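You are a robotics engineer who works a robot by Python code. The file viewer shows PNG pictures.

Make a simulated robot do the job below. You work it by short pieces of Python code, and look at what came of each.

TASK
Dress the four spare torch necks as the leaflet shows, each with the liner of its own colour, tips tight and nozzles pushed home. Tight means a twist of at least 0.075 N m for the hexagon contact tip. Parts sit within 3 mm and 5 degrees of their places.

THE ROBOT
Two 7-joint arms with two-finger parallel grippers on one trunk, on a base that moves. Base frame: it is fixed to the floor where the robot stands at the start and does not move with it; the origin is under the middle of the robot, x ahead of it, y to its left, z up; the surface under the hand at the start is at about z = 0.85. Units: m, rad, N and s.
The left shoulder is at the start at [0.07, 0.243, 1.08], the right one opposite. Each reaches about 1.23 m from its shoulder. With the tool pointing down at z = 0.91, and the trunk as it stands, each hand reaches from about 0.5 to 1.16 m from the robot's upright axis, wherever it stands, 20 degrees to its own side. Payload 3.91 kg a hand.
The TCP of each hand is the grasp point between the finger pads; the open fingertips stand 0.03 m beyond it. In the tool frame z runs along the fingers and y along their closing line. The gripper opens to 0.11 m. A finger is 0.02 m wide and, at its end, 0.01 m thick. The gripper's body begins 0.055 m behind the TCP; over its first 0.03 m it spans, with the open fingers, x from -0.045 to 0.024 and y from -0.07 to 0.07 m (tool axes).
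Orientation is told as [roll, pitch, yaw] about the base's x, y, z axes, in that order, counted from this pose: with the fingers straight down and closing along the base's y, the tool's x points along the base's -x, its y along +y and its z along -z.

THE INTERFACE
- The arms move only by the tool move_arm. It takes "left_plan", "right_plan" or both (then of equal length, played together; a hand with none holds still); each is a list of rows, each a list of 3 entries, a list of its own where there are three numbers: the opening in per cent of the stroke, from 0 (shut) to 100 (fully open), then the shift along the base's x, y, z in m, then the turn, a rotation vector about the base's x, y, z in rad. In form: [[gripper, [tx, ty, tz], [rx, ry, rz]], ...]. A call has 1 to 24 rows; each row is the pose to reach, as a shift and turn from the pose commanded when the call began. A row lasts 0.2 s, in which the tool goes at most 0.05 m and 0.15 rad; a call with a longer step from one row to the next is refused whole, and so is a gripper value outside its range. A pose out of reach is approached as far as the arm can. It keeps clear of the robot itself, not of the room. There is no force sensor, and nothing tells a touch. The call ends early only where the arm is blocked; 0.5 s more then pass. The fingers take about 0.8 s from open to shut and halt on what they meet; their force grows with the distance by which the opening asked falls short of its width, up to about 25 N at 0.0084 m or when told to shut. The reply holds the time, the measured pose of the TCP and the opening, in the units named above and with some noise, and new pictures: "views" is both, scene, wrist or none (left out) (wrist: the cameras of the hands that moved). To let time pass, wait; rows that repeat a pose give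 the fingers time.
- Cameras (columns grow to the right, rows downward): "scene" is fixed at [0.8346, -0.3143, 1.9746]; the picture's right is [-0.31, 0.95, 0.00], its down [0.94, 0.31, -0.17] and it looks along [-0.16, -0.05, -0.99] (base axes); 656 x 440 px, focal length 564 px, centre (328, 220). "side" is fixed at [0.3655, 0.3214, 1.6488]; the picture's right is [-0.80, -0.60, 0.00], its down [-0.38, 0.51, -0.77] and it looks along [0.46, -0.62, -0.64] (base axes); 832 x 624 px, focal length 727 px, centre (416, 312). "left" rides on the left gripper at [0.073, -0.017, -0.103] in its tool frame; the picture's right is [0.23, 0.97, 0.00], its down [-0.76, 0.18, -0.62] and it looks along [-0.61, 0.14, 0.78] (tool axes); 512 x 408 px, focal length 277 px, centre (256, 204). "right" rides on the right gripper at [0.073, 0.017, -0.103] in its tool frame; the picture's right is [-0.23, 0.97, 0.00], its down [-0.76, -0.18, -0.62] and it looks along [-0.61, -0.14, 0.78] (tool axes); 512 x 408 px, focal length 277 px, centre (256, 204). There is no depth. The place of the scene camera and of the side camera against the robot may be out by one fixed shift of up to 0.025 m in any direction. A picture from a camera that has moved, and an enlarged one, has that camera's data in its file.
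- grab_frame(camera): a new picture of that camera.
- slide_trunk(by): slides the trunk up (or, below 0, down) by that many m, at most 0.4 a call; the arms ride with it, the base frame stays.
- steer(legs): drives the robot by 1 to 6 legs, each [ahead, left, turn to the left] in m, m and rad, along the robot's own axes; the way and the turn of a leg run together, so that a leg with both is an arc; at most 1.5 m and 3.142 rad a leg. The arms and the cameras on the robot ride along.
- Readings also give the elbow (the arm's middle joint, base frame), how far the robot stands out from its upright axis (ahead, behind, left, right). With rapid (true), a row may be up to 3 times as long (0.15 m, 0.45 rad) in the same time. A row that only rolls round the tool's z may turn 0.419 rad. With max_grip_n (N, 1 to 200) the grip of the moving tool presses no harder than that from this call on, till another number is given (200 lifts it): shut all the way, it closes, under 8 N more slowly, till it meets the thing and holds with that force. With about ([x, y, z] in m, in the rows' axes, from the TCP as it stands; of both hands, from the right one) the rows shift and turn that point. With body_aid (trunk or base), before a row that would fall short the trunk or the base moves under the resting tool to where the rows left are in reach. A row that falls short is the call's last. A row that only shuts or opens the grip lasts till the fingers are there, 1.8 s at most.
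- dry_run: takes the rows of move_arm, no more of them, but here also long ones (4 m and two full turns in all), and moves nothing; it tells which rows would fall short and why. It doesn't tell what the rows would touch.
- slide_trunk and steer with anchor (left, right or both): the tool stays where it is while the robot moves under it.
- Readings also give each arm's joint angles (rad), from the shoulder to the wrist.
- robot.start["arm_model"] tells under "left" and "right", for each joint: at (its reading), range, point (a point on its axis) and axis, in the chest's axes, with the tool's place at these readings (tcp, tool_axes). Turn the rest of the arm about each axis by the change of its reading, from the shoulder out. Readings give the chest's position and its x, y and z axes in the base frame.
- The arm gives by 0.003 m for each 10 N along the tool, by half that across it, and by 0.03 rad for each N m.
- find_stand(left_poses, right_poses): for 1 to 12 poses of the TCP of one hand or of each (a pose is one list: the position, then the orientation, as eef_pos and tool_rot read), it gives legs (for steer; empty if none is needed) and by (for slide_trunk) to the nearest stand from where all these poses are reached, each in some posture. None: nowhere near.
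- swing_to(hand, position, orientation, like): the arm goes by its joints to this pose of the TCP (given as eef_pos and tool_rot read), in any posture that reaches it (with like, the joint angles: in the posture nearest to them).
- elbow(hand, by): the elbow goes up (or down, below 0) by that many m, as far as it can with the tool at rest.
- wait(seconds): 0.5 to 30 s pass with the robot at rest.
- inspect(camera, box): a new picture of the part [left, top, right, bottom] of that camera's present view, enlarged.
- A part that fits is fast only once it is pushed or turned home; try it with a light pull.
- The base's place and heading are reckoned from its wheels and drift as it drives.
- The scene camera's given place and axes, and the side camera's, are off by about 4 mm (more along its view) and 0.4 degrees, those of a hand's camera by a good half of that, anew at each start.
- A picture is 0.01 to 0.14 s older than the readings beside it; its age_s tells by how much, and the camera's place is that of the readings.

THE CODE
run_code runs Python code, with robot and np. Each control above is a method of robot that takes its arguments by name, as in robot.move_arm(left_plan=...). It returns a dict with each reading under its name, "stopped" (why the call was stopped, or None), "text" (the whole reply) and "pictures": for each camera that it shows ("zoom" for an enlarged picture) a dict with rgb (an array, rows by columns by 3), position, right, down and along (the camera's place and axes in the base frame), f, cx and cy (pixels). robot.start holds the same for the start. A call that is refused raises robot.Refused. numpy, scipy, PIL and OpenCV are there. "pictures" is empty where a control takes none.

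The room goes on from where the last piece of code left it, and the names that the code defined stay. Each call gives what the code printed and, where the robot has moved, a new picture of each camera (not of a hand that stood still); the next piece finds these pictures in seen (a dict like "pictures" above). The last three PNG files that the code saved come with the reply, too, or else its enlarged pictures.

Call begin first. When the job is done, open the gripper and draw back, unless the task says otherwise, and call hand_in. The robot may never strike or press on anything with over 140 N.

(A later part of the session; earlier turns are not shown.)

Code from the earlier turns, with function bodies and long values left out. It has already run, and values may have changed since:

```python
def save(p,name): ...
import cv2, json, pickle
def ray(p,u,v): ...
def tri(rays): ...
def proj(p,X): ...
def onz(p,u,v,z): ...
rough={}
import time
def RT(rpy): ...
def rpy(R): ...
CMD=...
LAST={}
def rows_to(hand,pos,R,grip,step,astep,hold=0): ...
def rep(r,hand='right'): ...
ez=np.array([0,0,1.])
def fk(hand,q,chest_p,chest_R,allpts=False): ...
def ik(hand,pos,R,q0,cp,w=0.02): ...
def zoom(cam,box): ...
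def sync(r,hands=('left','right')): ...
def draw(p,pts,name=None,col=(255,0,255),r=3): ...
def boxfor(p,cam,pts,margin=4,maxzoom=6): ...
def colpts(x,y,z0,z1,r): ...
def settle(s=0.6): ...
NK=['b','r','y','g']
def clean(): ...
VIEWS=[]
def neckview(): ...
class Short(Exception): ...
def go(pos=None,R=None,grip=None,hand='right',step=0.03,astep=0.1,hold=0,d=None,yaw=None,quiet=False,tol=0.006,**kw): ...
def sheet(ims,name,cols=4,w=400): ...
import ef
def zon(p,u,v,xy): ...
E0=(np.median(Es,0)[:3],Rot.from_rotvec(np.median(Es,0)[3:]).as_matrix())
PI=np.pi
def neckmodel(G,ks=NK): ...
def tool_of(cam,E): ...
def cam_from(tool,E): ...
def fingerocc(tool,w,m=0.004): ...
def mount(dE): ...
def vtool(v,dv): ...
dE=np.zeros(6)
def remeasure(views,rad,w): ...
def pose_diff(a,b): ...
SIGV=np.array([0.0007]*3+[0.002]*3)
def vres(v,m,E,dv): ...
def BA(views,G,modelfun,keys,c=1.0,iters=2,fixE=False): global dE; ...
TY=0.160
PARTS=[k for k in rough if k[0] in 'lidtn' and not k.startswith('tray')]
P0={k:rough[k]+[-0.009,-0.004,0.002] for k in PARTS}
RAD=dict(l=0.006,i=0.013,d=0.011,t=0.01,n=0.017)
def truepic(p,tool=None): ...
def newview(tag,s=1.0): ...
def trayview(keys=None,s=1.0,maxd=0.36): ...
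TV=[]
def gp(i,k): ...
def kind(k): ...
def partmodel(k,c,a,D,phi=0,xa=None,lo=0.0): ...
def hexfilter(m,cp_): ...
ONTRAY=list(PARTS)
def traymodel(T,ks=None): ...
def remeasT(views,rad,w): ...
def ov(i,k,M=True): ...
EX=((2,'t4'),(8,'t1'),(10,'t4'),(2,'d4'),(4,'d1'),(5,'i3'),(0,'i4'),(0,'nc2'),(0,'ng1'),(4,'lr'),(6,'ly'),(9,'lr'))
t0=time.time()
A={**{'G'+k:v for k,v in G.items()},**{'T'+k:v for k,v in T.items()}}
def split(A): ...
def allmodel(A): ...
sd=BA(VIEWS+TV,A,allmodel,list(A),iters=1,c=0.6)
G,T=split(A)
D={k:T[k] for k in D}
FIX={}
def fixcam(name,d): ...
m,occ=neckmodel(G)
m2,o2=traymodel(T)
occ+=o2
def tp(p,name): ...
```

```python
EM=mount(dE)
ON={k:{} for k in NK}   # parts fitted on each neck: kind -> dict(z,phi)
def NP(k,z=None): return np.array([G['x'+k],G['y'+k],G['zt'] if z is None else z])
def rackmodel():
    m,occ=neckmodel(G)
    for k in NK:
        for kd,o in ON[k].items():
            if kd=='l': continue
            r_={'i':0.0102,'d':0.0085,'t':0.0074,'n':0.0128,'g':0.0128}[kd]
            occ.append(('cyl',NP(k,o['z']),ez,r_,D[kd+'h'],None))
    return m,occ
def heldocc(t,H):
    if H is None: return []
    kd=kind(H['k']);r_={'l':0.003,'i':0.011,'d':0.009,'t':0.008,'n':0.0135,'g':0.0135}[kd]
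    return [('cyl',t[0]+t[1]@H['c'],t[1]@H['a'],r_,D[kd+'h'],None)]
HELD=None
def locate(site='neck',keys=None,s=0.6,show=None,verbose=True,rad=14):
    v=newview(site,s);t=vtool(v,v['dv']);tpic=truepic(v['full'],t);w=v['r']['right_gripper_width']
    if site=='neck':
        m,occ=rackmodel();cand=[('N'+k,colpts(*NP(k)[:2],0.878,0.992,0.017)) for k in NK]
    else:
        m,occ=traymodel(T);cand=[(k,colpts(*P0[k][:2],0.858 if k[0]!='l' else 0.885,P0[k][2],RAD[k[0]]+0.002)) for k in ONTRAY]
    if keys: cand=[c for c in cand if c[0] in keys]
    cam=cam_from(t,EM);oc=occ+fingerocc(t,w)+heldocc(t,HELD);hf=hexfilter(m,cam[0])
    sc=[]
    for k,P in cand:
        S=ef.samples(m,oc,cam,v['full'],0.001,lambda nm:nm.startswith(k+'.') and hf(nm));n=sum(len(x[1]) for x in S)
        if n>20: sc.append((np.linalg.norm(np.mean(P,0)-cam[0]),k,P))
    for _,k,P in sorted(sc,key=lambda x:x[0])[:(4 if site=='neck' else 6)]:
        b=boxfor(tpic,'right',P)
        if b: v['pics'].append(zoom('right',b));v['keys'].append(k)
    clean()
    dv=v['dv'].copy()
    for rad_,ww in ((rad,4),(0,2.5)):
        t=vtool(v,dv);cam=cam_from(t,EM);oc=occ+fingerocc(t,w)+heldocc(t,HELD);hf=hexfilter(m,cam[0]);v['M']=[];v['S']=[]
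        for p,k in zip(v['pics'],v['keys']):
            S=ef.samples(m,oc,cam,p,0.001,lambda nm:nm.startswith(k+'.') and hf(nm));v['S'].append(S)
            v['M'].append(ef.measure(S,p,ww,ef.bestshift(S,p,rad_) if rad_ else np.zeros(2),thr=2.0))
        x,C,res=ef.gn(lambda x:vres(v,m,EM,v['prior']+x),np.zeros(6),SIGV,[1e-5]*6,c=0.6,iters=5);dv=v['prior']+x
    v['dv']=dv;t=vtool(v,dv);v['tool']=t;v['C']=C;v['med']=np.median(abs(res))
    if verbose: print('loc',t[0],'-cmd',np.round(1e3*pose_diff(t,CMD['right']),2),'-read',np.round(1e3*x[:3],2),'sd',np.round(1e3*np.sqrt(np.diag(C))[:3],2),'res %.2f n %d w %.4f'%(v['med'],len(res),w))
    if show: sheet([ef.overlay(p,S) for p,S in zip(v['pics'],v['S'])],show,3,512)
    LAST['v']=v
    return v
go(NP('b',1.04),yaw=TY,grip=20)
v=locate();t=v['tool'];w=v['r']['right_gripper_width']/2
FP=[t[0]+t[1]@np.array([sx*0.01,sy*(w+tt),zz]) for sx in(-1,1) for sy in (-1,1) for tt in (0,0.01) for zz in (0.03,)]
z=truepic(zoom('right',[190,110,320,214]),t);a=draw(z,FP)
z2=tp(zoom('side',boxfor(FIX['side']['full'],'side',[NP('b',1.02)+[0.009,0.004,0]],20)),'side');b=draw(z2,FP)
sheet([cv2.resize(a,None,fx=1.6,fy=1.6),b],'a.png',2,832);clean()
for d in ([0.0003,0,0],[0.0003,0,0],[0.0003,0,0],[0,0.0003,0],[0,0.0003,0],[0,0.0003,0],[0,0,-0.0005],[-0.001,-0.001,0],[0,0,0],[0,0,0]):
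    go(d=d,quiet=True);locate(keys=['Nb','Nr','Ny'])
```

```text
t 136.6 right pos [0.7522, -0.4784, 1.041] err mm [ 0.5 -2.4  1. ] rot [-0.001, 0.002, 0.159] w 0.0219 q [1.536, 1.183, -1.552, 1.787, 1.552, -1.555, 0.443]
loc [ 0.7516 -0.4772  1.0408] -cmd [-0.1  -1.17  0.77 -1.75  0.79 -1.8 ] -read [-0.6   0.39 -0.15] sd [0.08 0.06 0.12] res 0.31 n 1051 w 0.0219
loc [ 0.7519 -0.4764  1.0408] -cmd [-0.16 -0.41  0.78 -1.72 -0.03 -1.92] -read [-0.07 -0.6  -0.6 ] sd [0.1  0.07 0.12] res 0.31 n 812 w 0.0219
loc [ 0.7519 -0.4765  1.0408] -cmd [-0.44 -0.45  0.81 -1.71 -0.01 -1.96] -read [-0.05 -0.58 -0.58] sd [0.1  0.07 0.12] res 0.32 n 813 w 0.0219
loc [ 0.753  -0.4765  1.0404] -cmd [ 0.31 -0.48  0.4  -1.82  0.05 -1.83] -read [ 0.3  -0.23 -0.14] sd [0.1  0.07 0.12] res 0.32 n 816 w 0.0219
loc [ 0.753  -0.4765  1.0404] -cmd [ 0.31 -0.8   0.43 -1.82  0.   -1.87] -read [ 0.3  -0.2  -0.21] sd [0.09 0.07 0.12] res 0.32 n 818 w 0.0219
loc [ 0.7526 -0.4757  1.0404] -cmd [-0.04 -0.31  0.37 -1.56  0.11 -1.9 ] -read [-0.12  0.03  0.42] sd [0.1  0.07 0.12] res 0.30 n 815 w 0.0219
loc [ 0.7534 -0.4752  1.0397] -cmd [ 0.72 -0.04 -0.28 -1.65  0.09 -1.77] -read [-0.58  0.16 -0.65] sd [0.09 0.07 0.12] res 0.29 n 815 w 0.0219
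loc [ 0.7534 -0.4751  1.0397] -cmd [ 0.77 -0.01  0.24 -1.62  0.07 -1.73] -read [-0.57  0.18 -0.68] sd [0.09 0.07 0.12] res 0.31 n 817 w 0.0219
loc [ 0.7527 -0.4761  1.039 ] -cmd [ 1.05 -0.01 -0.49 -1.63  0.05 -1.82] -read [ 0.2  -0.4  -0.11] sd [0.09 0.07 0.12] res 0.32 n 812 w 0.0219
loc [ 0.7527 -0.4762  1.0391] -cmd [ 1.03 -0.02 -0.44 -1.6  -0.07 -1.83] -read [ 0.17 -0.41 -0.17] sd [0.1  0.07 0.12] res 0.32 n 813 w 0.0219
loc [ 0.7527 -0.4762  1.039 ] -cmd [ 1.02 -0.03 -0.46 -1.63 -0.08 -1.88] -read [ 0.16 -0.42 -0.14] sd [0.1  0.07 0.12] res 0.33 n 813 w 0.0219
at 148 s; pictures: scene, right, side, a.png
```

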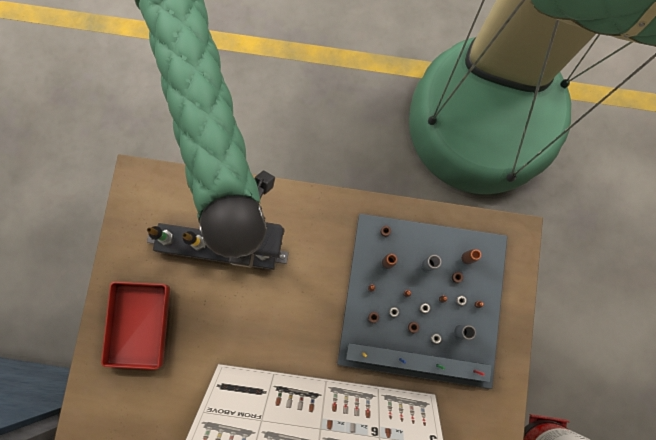

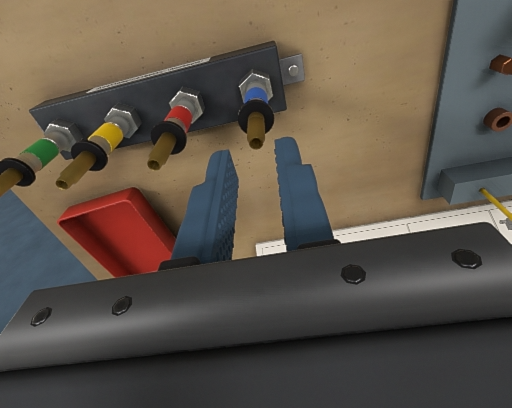

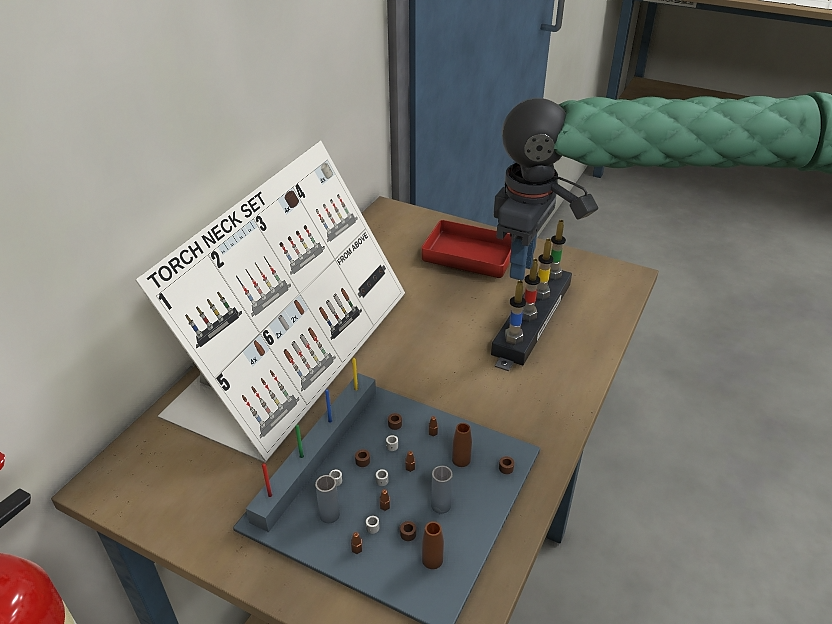

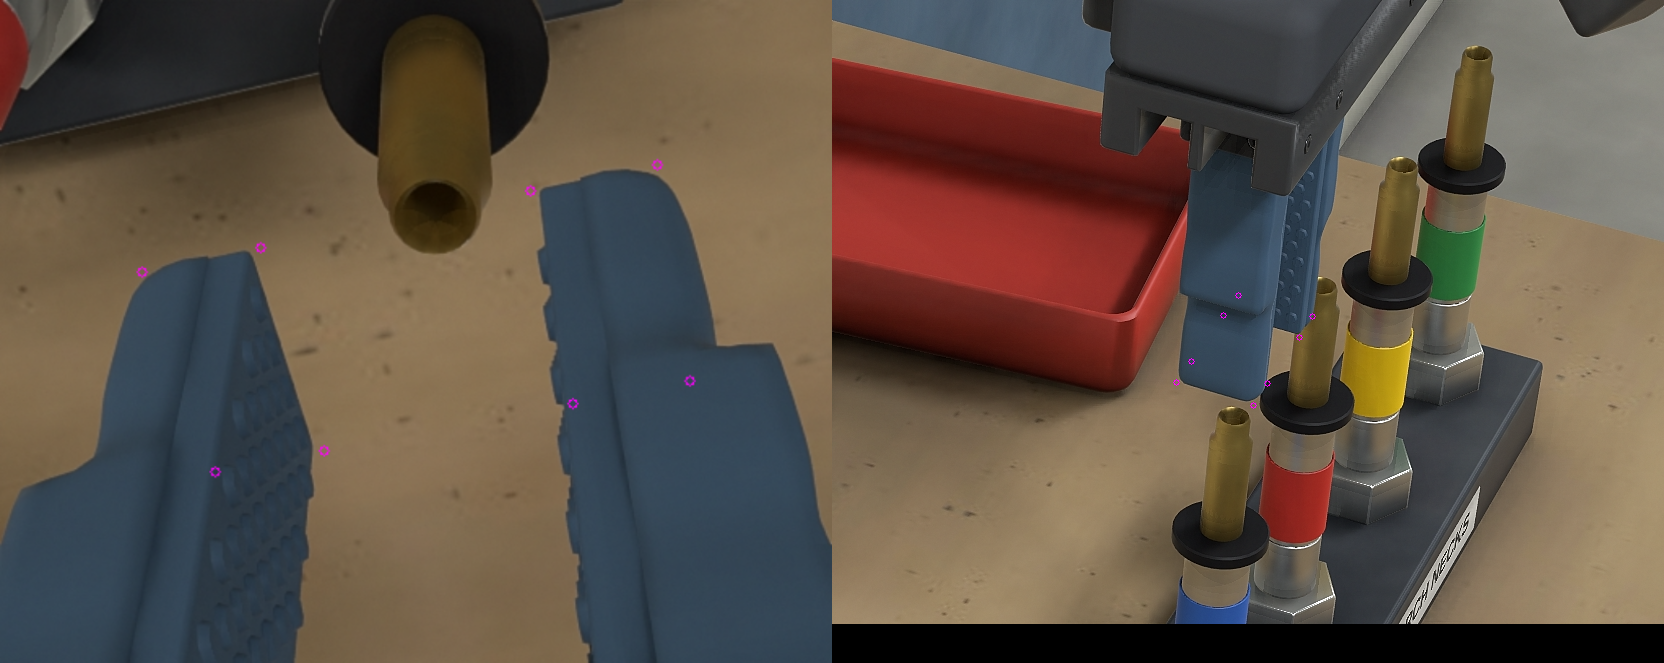

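```python
def pct(w): return 100*w/0.11
def align(target,site,keys=None,tol=0.0004,ztol=0.0008,tries=6,pt=None,yaw=None,tilt=None,verbose=True):
    """bring the tool-frame point pt (default TCP) to target by sight"""
    pt=np.zeros(3) if pt is None else np.asarray(pt)
    for i in range(tries):
        v=locate(site,keys,verbose=False);t=v['tool'];e=t[0]+t[1]@pt-target
        if verbose: print('  align',i,'e mm',np.round(e*1e3,2),'res %.2f'%v['med'],'sd',np.round(1e3*np.sqrt(np.diag(v['C']))[:3],2))
        assert v['med']<0.7 and np.linalg.norm(e)<0.006
        if (np.linalg.norm(e[:2])<tol and abs(e[2])<ztol) or i==tries-1: break
        go(d=-e*np.array([0.7,0.7,0.7 if abs(e[2])>0.0004 else 0]),quiet=True)
    v['e']=e
    return v
def sidez(pts,margin=6,name='side'):
    q=tp(FIX[name]['full'],name);z=zoom(name,boxfor(q,name,pts,margin));return tp(z,name)
def look(pts,name='a.png',t=None):
    p=robot.grab_frame(camera='right')['pictures']['right']
    a=zoom('right',boxfor(truepic(p,t),'right',pts,6));b=sidez(pts)
    sheet([cv2.resize(np.asarray(a['rgb']).astype(np.uint8),(783,624),interpolation=cv2.INTER_CUBIC),b],name,2,800);clean()
def lin_at(k,z): return np.array([T['x'+k]+T['a'+k]*(z-T['z0']),T['y'+k]+T['b'+k]*(z-T['z0']),z])
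go([0.76,-0.42,1.07],quiet=True)
X=lin_at('lb',0.93)
go([X[0],X[1],1.0],yaw=TY,grip=pct(0.022))
v=align(np.array([X[0],X[1],1.0]),'tray',tries=2)
go(d=[0,0,-0.052],step=0.015)
v=align(np.array([X[0],X[1],0.948]),'tray')
print(v['keys'])
look(colpts(X[0],X[1],0.88,0.96,0.025))
```

```text
t 152.3 right pos [0.8633, -0.1646, 1.0027] err mm [0.3 0.4 2.7] rot [-0.001, -0.001, 0.16] w 0.0219 q [1.51, 0.653, -1.573, 1.576, 1.513, -1.525, 0.764]
  align 0 e mm [1.24 0.47 2.36] res 0.45 sd [0.07 0.07 0.12]
  align 1 e mm [-0.61 -0.41  0.41] res 0.40 sd [0.06 0.06 0.11]
t 156.1 right pos [0.8626, -0.165, 0.9471] err mm [0.4 0.4 0.8] rot [-0.001, -0.001, 0.16] w 0.0219 q [1.466, 0.648, -1.604, 1.564, 1.478, -1.468, 0.764]
  align 0 e mm [-0.22  0.08 -1.  ] res 0.24 sd [0.03 0.03 0.07]
  align 1 e mm [-0.31  0.02 -0.87] res 0.24 sd [0.03 0.03 0.07]
  align 2 e mm [ 0.15 -0.33 -0.29] res 0.25 sd [0.04 0.03 0.07]
['lb', 'lg', 'ly', 'i3', 'd3', 'i2']
at 159 s; pictures: scene, right, side, a.png
```

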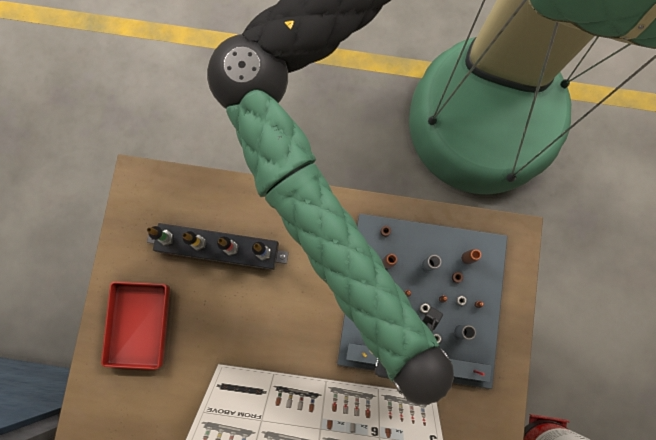

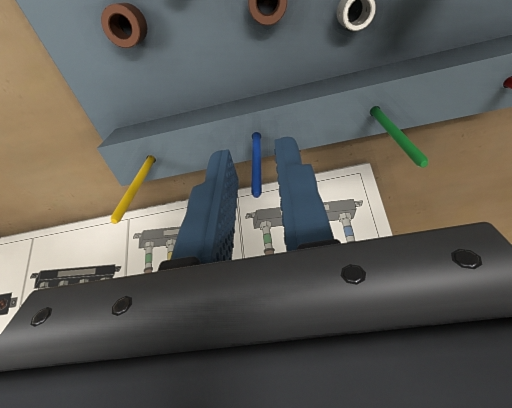

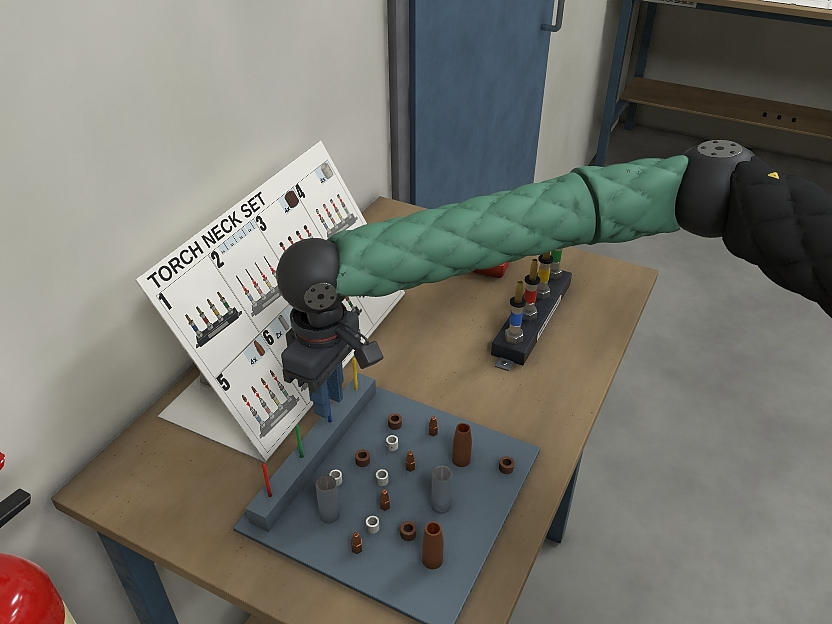

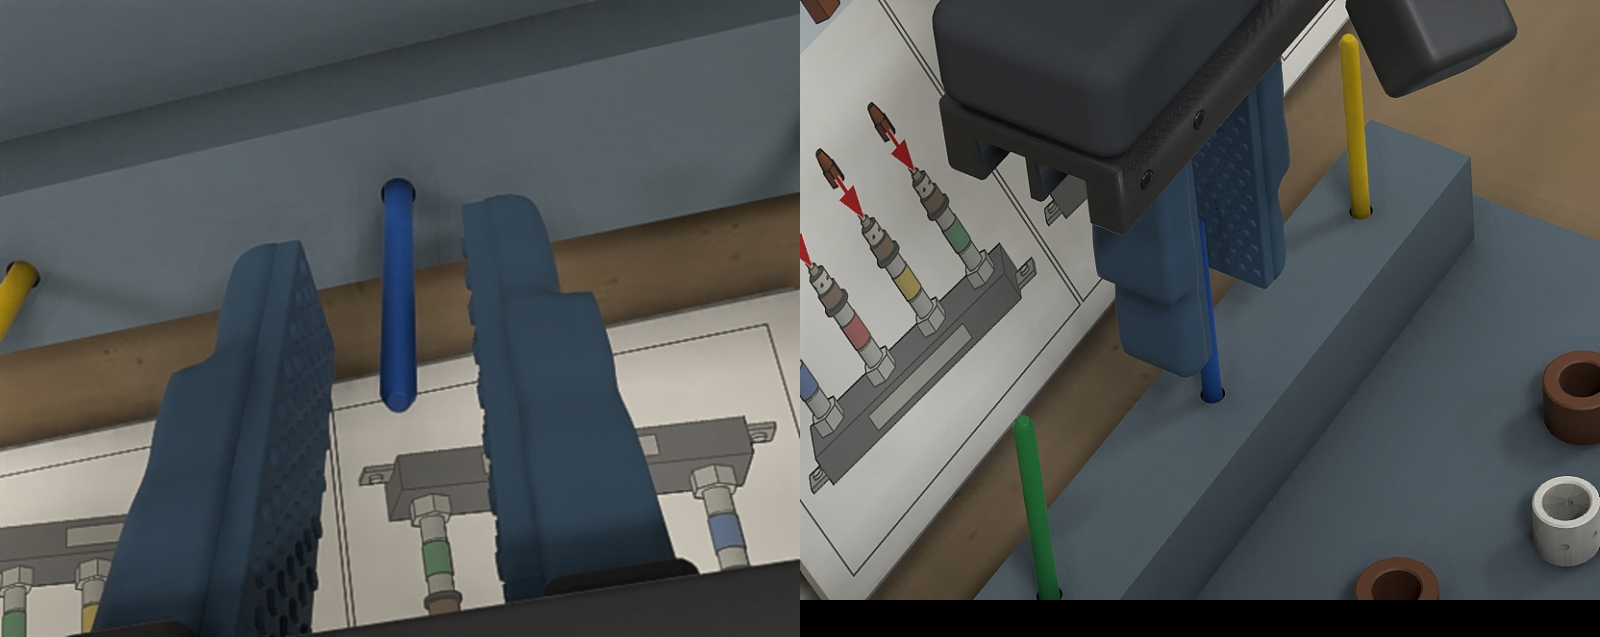

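```python
go(grip=pct(0.008));r=go(grip=0,hold=2)
v=locate('tray');tg=v['tool']
k='lb';a_w=np.array([T['a'+k],T['b'+k],1.]);a_w/=np.linalg.norm(a_w)
HELD=dict(k=k,c=tg[1].T@(lin_at(k,T['z0'])-tg[0]),a=tg[1].T@a_w);print(HELD)
ONTRAY.remove(k)
go(d=[0,0,0.04],step=0.008)
go(d=[0,0,0.10],step=0.025)
r=settle();rep(r)
t=(np.array(r['right_eef_pos']),RT(r['right_tool_rot']))
look([t[0]+t[1]@np.array([a,b,c]) for a in(-0.015,0.015) for b in (-0.015,0.015) for c in (0,0.1)])
```

```text
t 159.3 right pos [0.8623, -0.1644, 0.9473] err mm [-0.2  1.  -0.4] rot [-0.003, 0.001, 0.16] w 0.0079 q [1.466, 0.648, -1.604, 1.562, 1.48, -1.47, 0.763]
t 160.5 right pos [0.8619, -0.1653, 0.9466] err mm [-0.6  0.1 -1.1] rot [-0.002, 0.004, 0.158] w 0.0041 q [1.466, 0.648, -1.604, 1.562, 1.48, -1.471, 0.763]
loc [ 0.8627 -0.1652  0.9483] -cmd [ 0.11  0.23  0.66 -4.29  2.9  -1.58] -read [-0.34 -0.32  0.77] sd [0.04 0.05 0.07] res 0.21 n 383 w 0.0041
{'k': 'lb', 'c': array([-0.0007,  0.0004,  0.0899]), 'a': array([ 0.0034, -0.0037, -1.    ])}
t 162.5 right pos [0.8627, -0.1647, 0.988] err mm [0.2 0.7 0.3] rot [-0.002, 0.004, 0.158] w 0.0041 q [1.497, 0.654, -1.576, 1.578, 1.504, -1.518, 0.766]
t 163.8 right pos [0.8631, -0.1653, 1.0858] err mm [ 0.6  0.1 -1.9] rot [-0.002, 0.004, 0.158] w 0.0041 q [1.595, 0.654, -1.536, 1.581, 1.583, -1.618, 0.768]
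t 164.4 right pos [0.8632, -0.1654, 1.0857] err mm [ 0.7  0.  -2. ] rot [-0.002, 0.004, 0.158] w 0.0041 q [1.595, 0.656, -1.536, 1.581, 1.583, -1.618, 0.768]
at 164 s; pictures: scene, right, side, a.png
```

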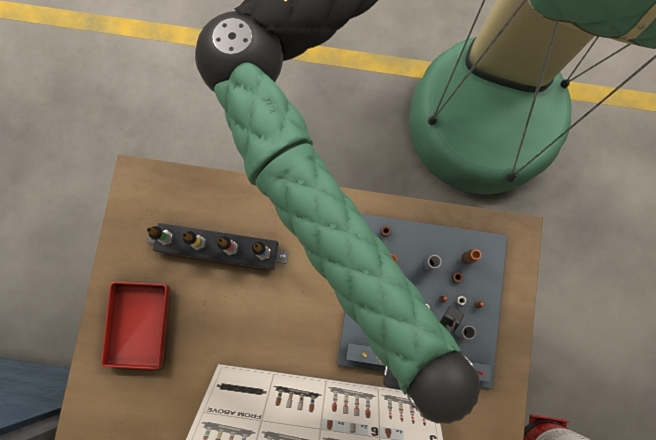

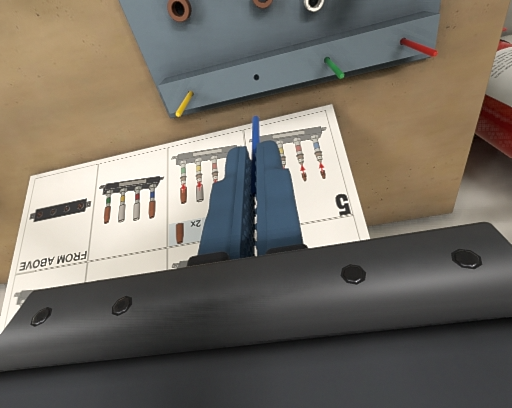

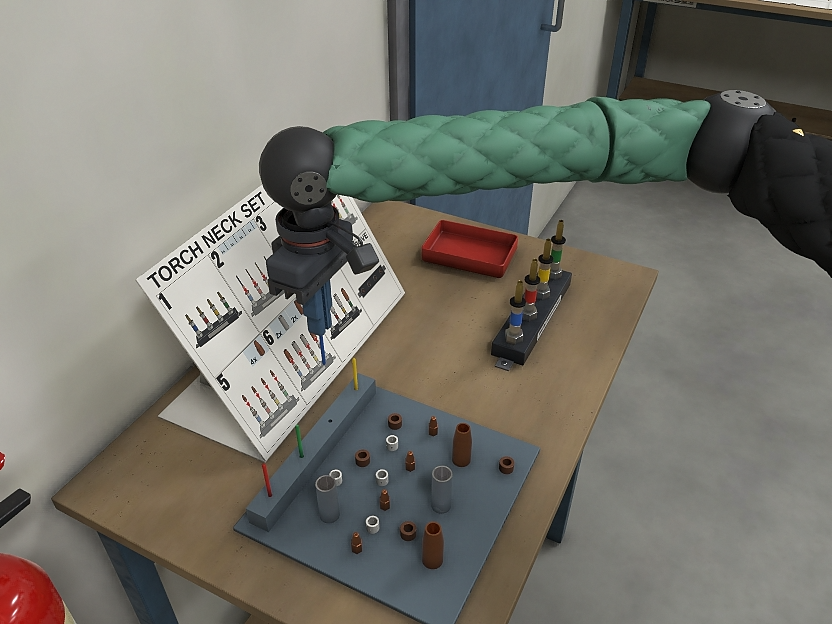

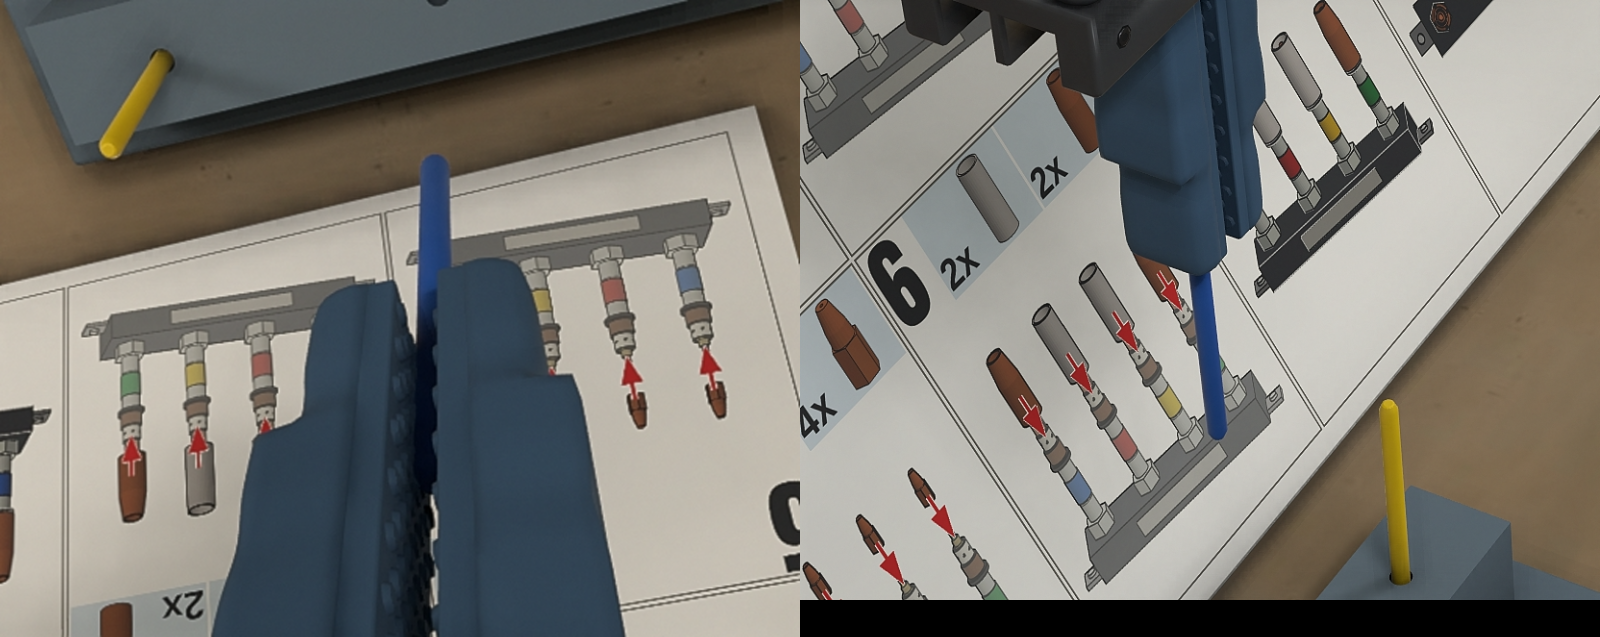

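```python
def heldmodel(H,t,x=None):
    x=np.zeros(6) if x is None else x
    a0=H['a'];kd=kind(H['k'])
    piv=H['c']+a0*((0.02-H['c'][2])/a0[2])      # pivot on the axis, inside the pads
    Rr=ef.rv([x[3],x[4],0]);a=Rr@a0;c=piv+Rr@(H['c']-piv)+x[:3]
    H2=dict(H,c=c,a=a,phi=H.get('phi',0)+x[5])
    m,occ=partmodel(H['k'],t[0]+t[1]@c,t[1]@a,D,H2['phi'],xa=t[1][:,0])
    if kd=='l':
        m[H['k']+'.endb']=('circ',t[0]+t[1]@c,t[1]@a,0.0012,-0.4*PI,0.4*PI);m.pop(H['k']+'.end')
    return m,occ,H2
def fitheld(v,side=True,sig=(0.0015,0.0007,0.0007,0.015,0.03,0.03),show='h.png',rad=16,fm=0.0008):
    global HELD
    t=v['tool'];w=v['r']['right_gripper_width'];H=HELD;kd=kind(H['k']);c=t[0]+t[1]@H['c'];h=D[kd+'h'] if kd!='l' else 0.07
    P=colpts(c[0],c[1],c[2],c[2]+h,RAD[H['k'][0]]+0.002)
    pics=[(zoom('right',boxfor(truepic(v['full'],t),'right',P)),cam_from(t,EM))]
    if side: pics.append((sidez(P),FIX['side']['cam']))
    clean();x=np.zeros(6);ro=rackmodel()[1] if v['tag']=='neck' else []
    for rad_,ww in ((rad,4),(0,2.5),(0,2.5)):
        m,occ,_=heldmodel(H,t,x);Ms=[];Ss=[]
        for p,cam in pics:
            S=ef.samples(m,occ+fingerocc(t,w+0.002,fm),cam,p,0.0005,hexfilter(m,cam[0]));Ss.append(S)
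            Ms.append(ef.measure(S,p,ww,ef.bestshift(S,p,rad_) if rad_ else np.zeros(2),thr=2.0))
        def f(x):
            m=heldmodel(H,t,x)[0];return np.concatenate([ef.resid(M,m,cam,p) for M,(p,cam) in zip(Ms,pics)])
        x,C,res=ef.gn(f,np.zeros(6),np.array(sig),[1e-5]*6,c=0.6)
    m,occ,H2=heldmodel(H,t,x);HELD=H2
    print('held',H2['k'],'c',np.round(H2['c']*1e3,2),'a',np.round(H2['a'],4),'phi %.3f'%H2['phi'],'dx',np.round(x*1e3,2),'sd',np.round(np.sqrt(np.diag(C))*1e3,2),'res %.2f'%np.median(abs(res)),[sum(len(q[1]) for q in M) for M in Ms])
    if show:
        sheet([ef.overlay(p,ef.samples(m,occ+fingerocc(t,w+0.002,fm),cam,p,0.001,hexfilter(m,cam[0])),None,2 if p['rgb'].shape[1]<600 else 1) for p,cam in pics],show,2,800)
    return H2
go([0.80,-0.35,1.12],quiet=True)
go(NP('b',1.10))
v=locate();fitheld(v,sig=(0.0015,0.0007,0.004,0.015,0.03,0.03),rad=25)
```

```text
t 168.8 right pos [0.7513, -0.4769, 1.1002] err mm [-0.4 -0.9  0.2] rot [-0.001, 0.003, 0.158] w 0.0041 q [1.564, 1.18, -1.477, 1.785, 1.58, -1.655, 0.447]
loc [ 0.7515 -0.476   1.1007] -cmd [-0.2   0.05  0.69 -3.2   2.57 -1.77] -read [ 0.23  0.28 -0.38] sd [0.1  0.08 0.13] res 0.30 n 1092 w 0.0041
held lb c [-0.58 -0.19 90.94] a [ 0.0034  0.0014 -1.    ] phi 0.000 dx [ 0.13 -0.26  1.02  5.12  0.03  0.  ] sd [ 0.17  0.06  0.33  1.52  3.8  30.  ] res 0.36 [165, 141]
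at 169 s; pictures: scene, right, side, h.png
```

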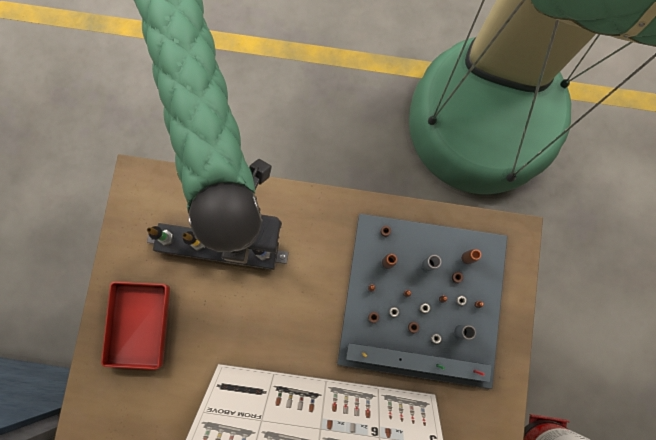

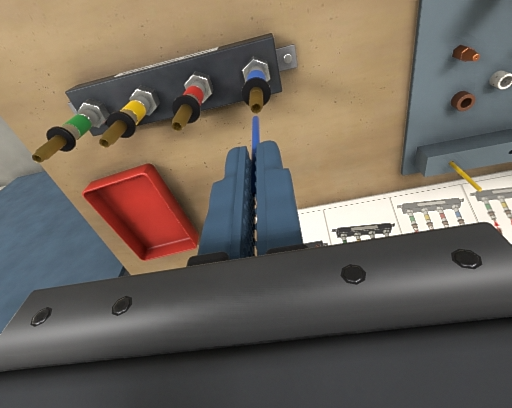

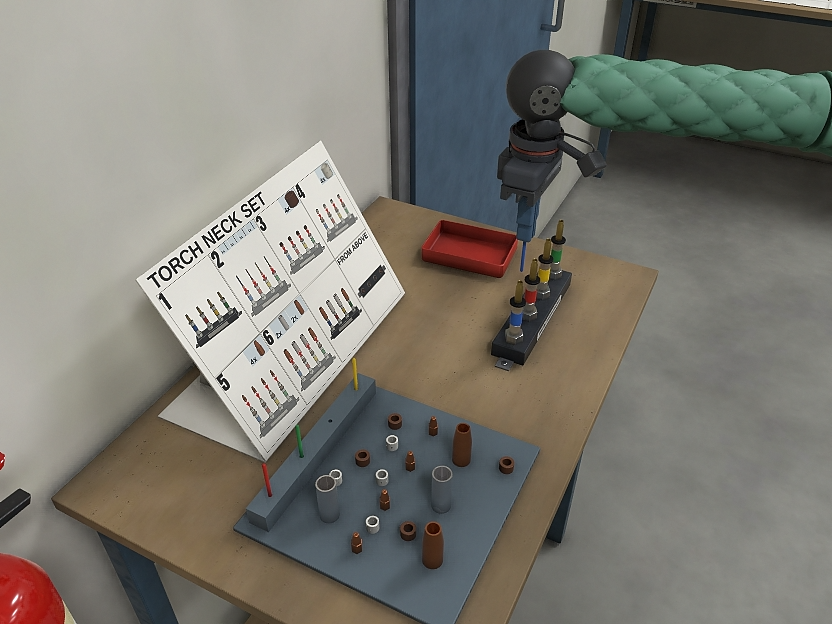

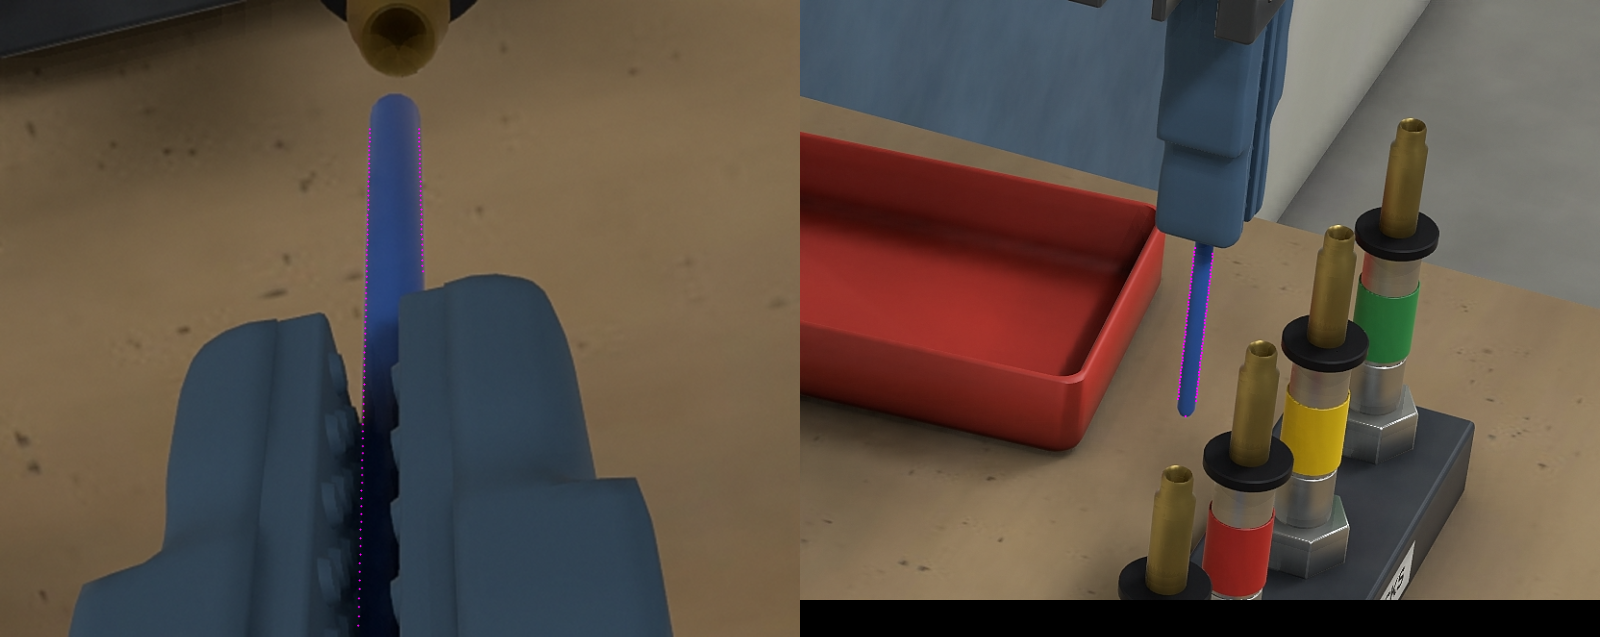

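```python
HELD['c'][2]=0.090
def over(k,z,**kw):
    """held part's base to height z on neck k's axis"""
    v=LAST['v'];t=v['tool'];off=t[0]-v['cmd'][0]
    go(NP(k,z)-t[1]@HELD['c']-0.5*off,step=0.01,quiet=True)
    return align(NP(k,z),'neck',pt=HELD['c'],**kw)
def partstate(v):
    t=v['tool'];return t[0]+t[1]@HELD['c'],t[1]@HELD['a']
v=over('b',G['zt']+0.003)
look(colpts(*NP('b')[:2],0.97,1.01,0.012),'a.png')
go(d=[0,0,-0.011],step=0.002)
v=locate();print(1e3*(partstate(v)[0]-NP('b')))
look(colpts(*NP('b')[:2],0.97,1.01,0.012),'b.png')
```

```text
align 0 e mm [0.19 0.02 0.88] res 0.31 sd [0.1  0.08 0.12]
  align 1 e mm [0.1  0.27 0.22] res 0.32 sd [0.1  0.08 0.13]
t 173.3 right pos [0.7514, -0.4755, 1.072] err mm [0.1 0.2 1.3] rot [-0.002, 0.003, 0.158] w 0.0041 q [1.525, 1.18, -1.484, 1.789, 1.557, -1.616, 0.45]
loc [ 0.7515 -0.4752  1.0717] -cmd [ 0.2   0.53  1.   -4.47  2.09 -1.96] -read [-0.38  0.09 -0.69] sd [0.1  0.07 0.12] res 0.33 n 1081 w 0.0041
[ 0.212   0.3792 -7.9577]
at 174 s; pictures: scene, right, side, a.png, b.png
```

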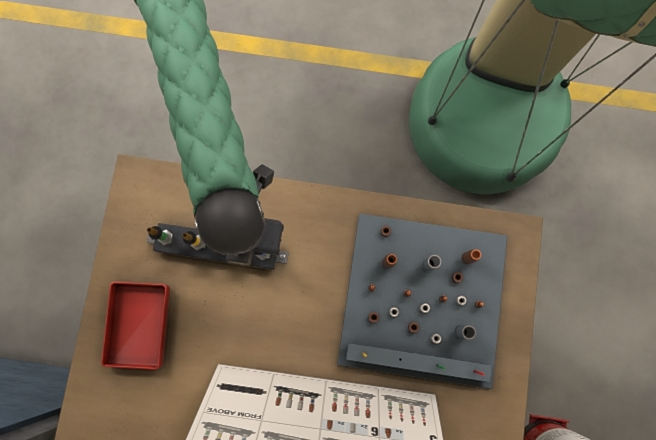

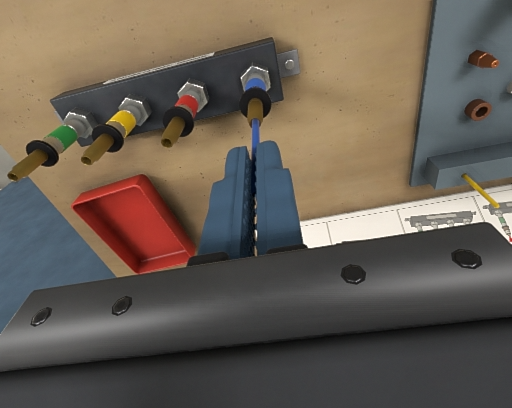

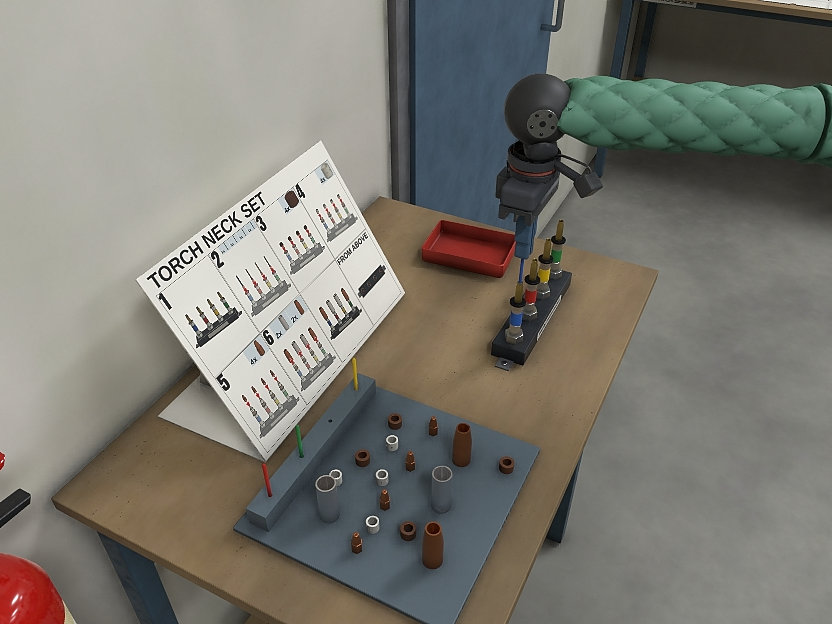

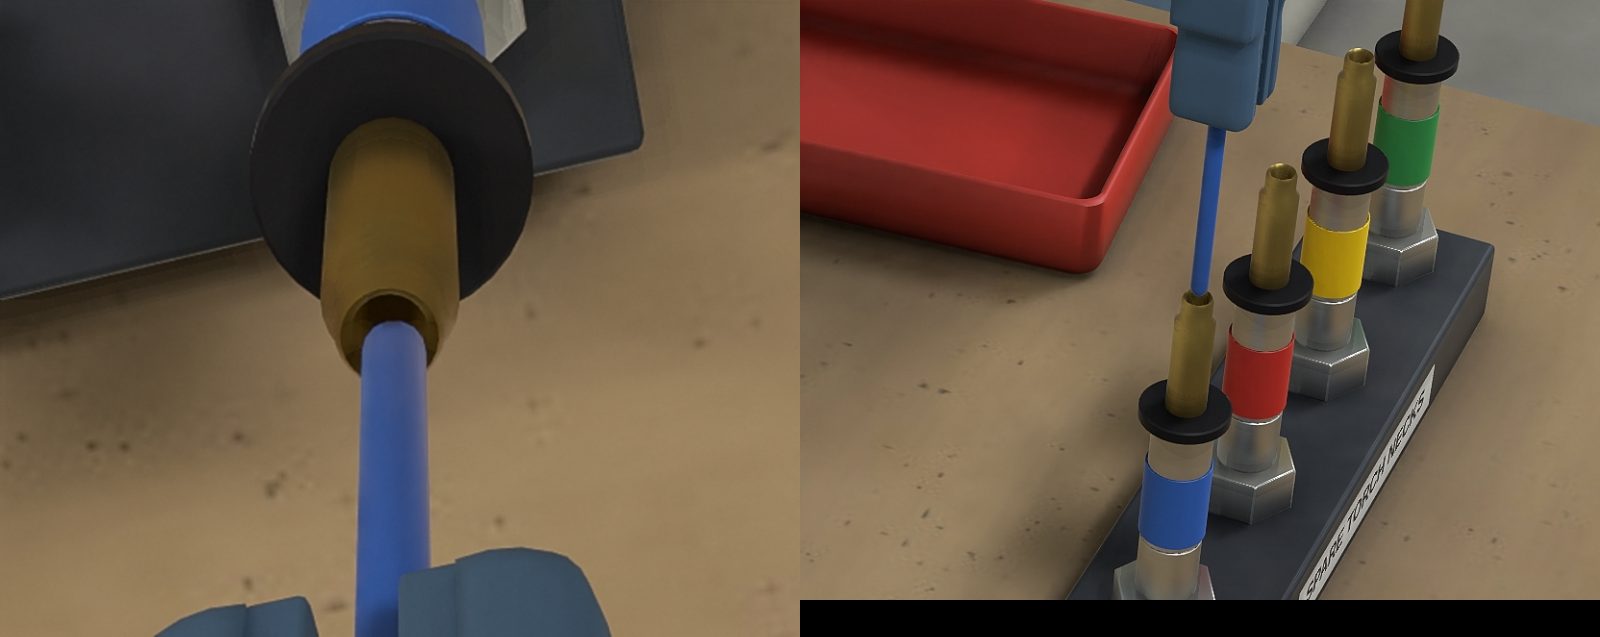

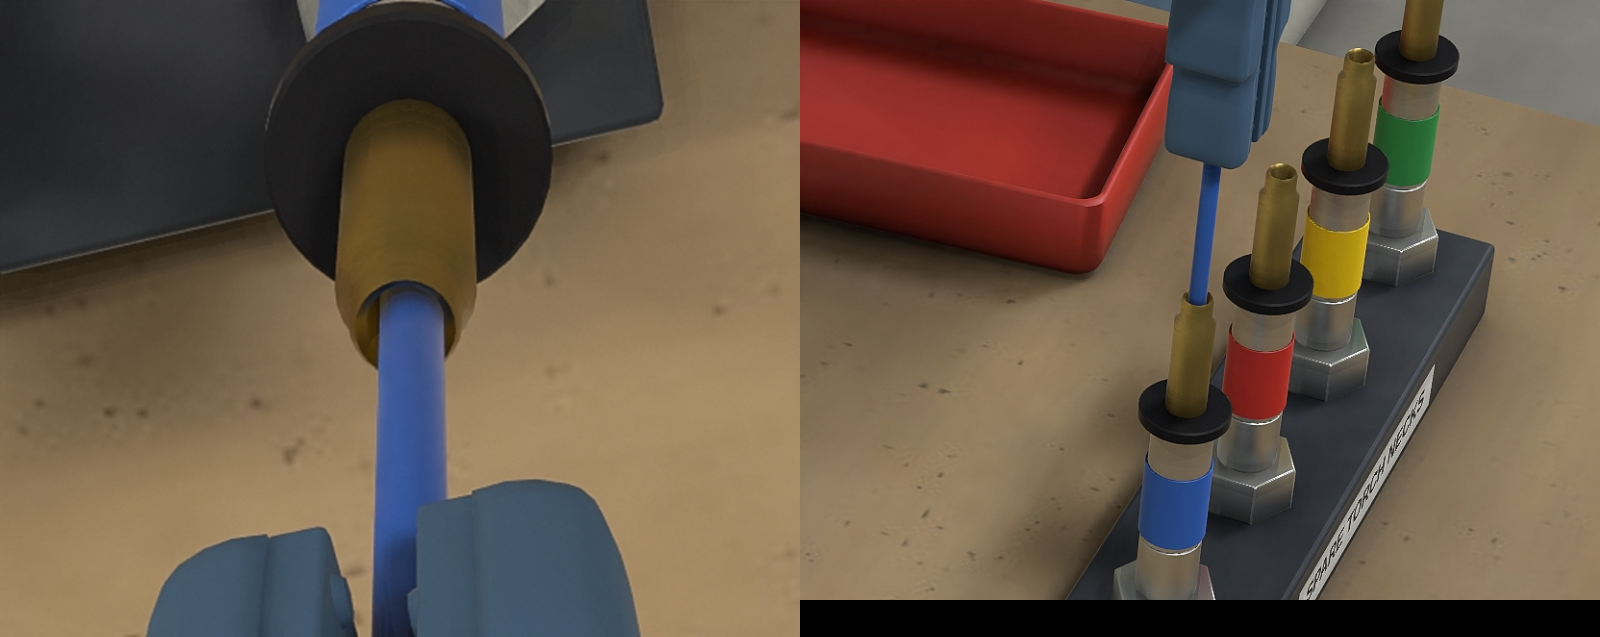

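```python
def feed(k,zs,step=0.002,gain=0.6,zlim=0.003):
    for z in zs:
        v=LAST['v'];c,a=partstate(v);h=max(0,G['zt']-c[2]) if HELD['k'][0]=='l' else 0
        e=c+a*h/2-NP(k);go(d=[-gain*e[0],-gain*e[1],z-c[2]-0.5*(CMD['right'][0][2]-v['tool'][0][2])],step=step,quiet=True)
        v=locate(verbose=False);c,a=partstate(v);dz=v['tool'][0][2]-CMD['right'][0][2]
        print('  feed base-axis mm',np.round(1e3*(c-NP(k,z)),2),'z %.4f'%c[2],'tool-cmd',np.round(1e3*pose_diff(v['tool'],CMD['right']),1),'w',v['r']['right_gripper_width'],'res %.2f'%v['med'])
        if dz>zlim: print('resisting');return False
    return True
ok=feed('b',[G['zt']-0.022,G['zt']-0.038,G['zt']-0.054])
look(colpts(*NP('b')[:2],0.97,1.02,0.015),'a.png')
if ok:
    go(grip=pct(0.016),hold=3);settle(1.0);H_=HELD;HELD=None
    look(colpts(*NP('b')[:2],0.97,1.02,0.015),'b.png')
```

```text
feed base-axis mm [0.27 0.36 0.06] z 0.9677 tool-cmd [ 0.4  0.8  0.6 -4.8  2.1 -1.8] w 0.0041 res 0.33
  feed base-axis mm [-0.13 -0.24 -0.2 ] z 0.9514 tool-cmd [ 0.1  0.3  0.1 -3.6  1.4 -1.8] w 0.0041 res 0.32
  feed base-axis mm [0.03 0.12 0.9 ] z 0.9365 tool-cmd [ 0.2  0.7  0.9 -4.3  1.8 -1.8] w 0.0041 res 0.34
t 182.7 right pos [0.7502, -0.4758, 1.0264] err mm [-1.   0.3  0.8] rot [-0.002, 0.004, 0.158] w 0.0155 q [1.466, 1.18, -1.494, 1.787, 1.522, -1.559, 0.449]
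at 184 s; pictures: scene, right, side, a.png, b.png
```

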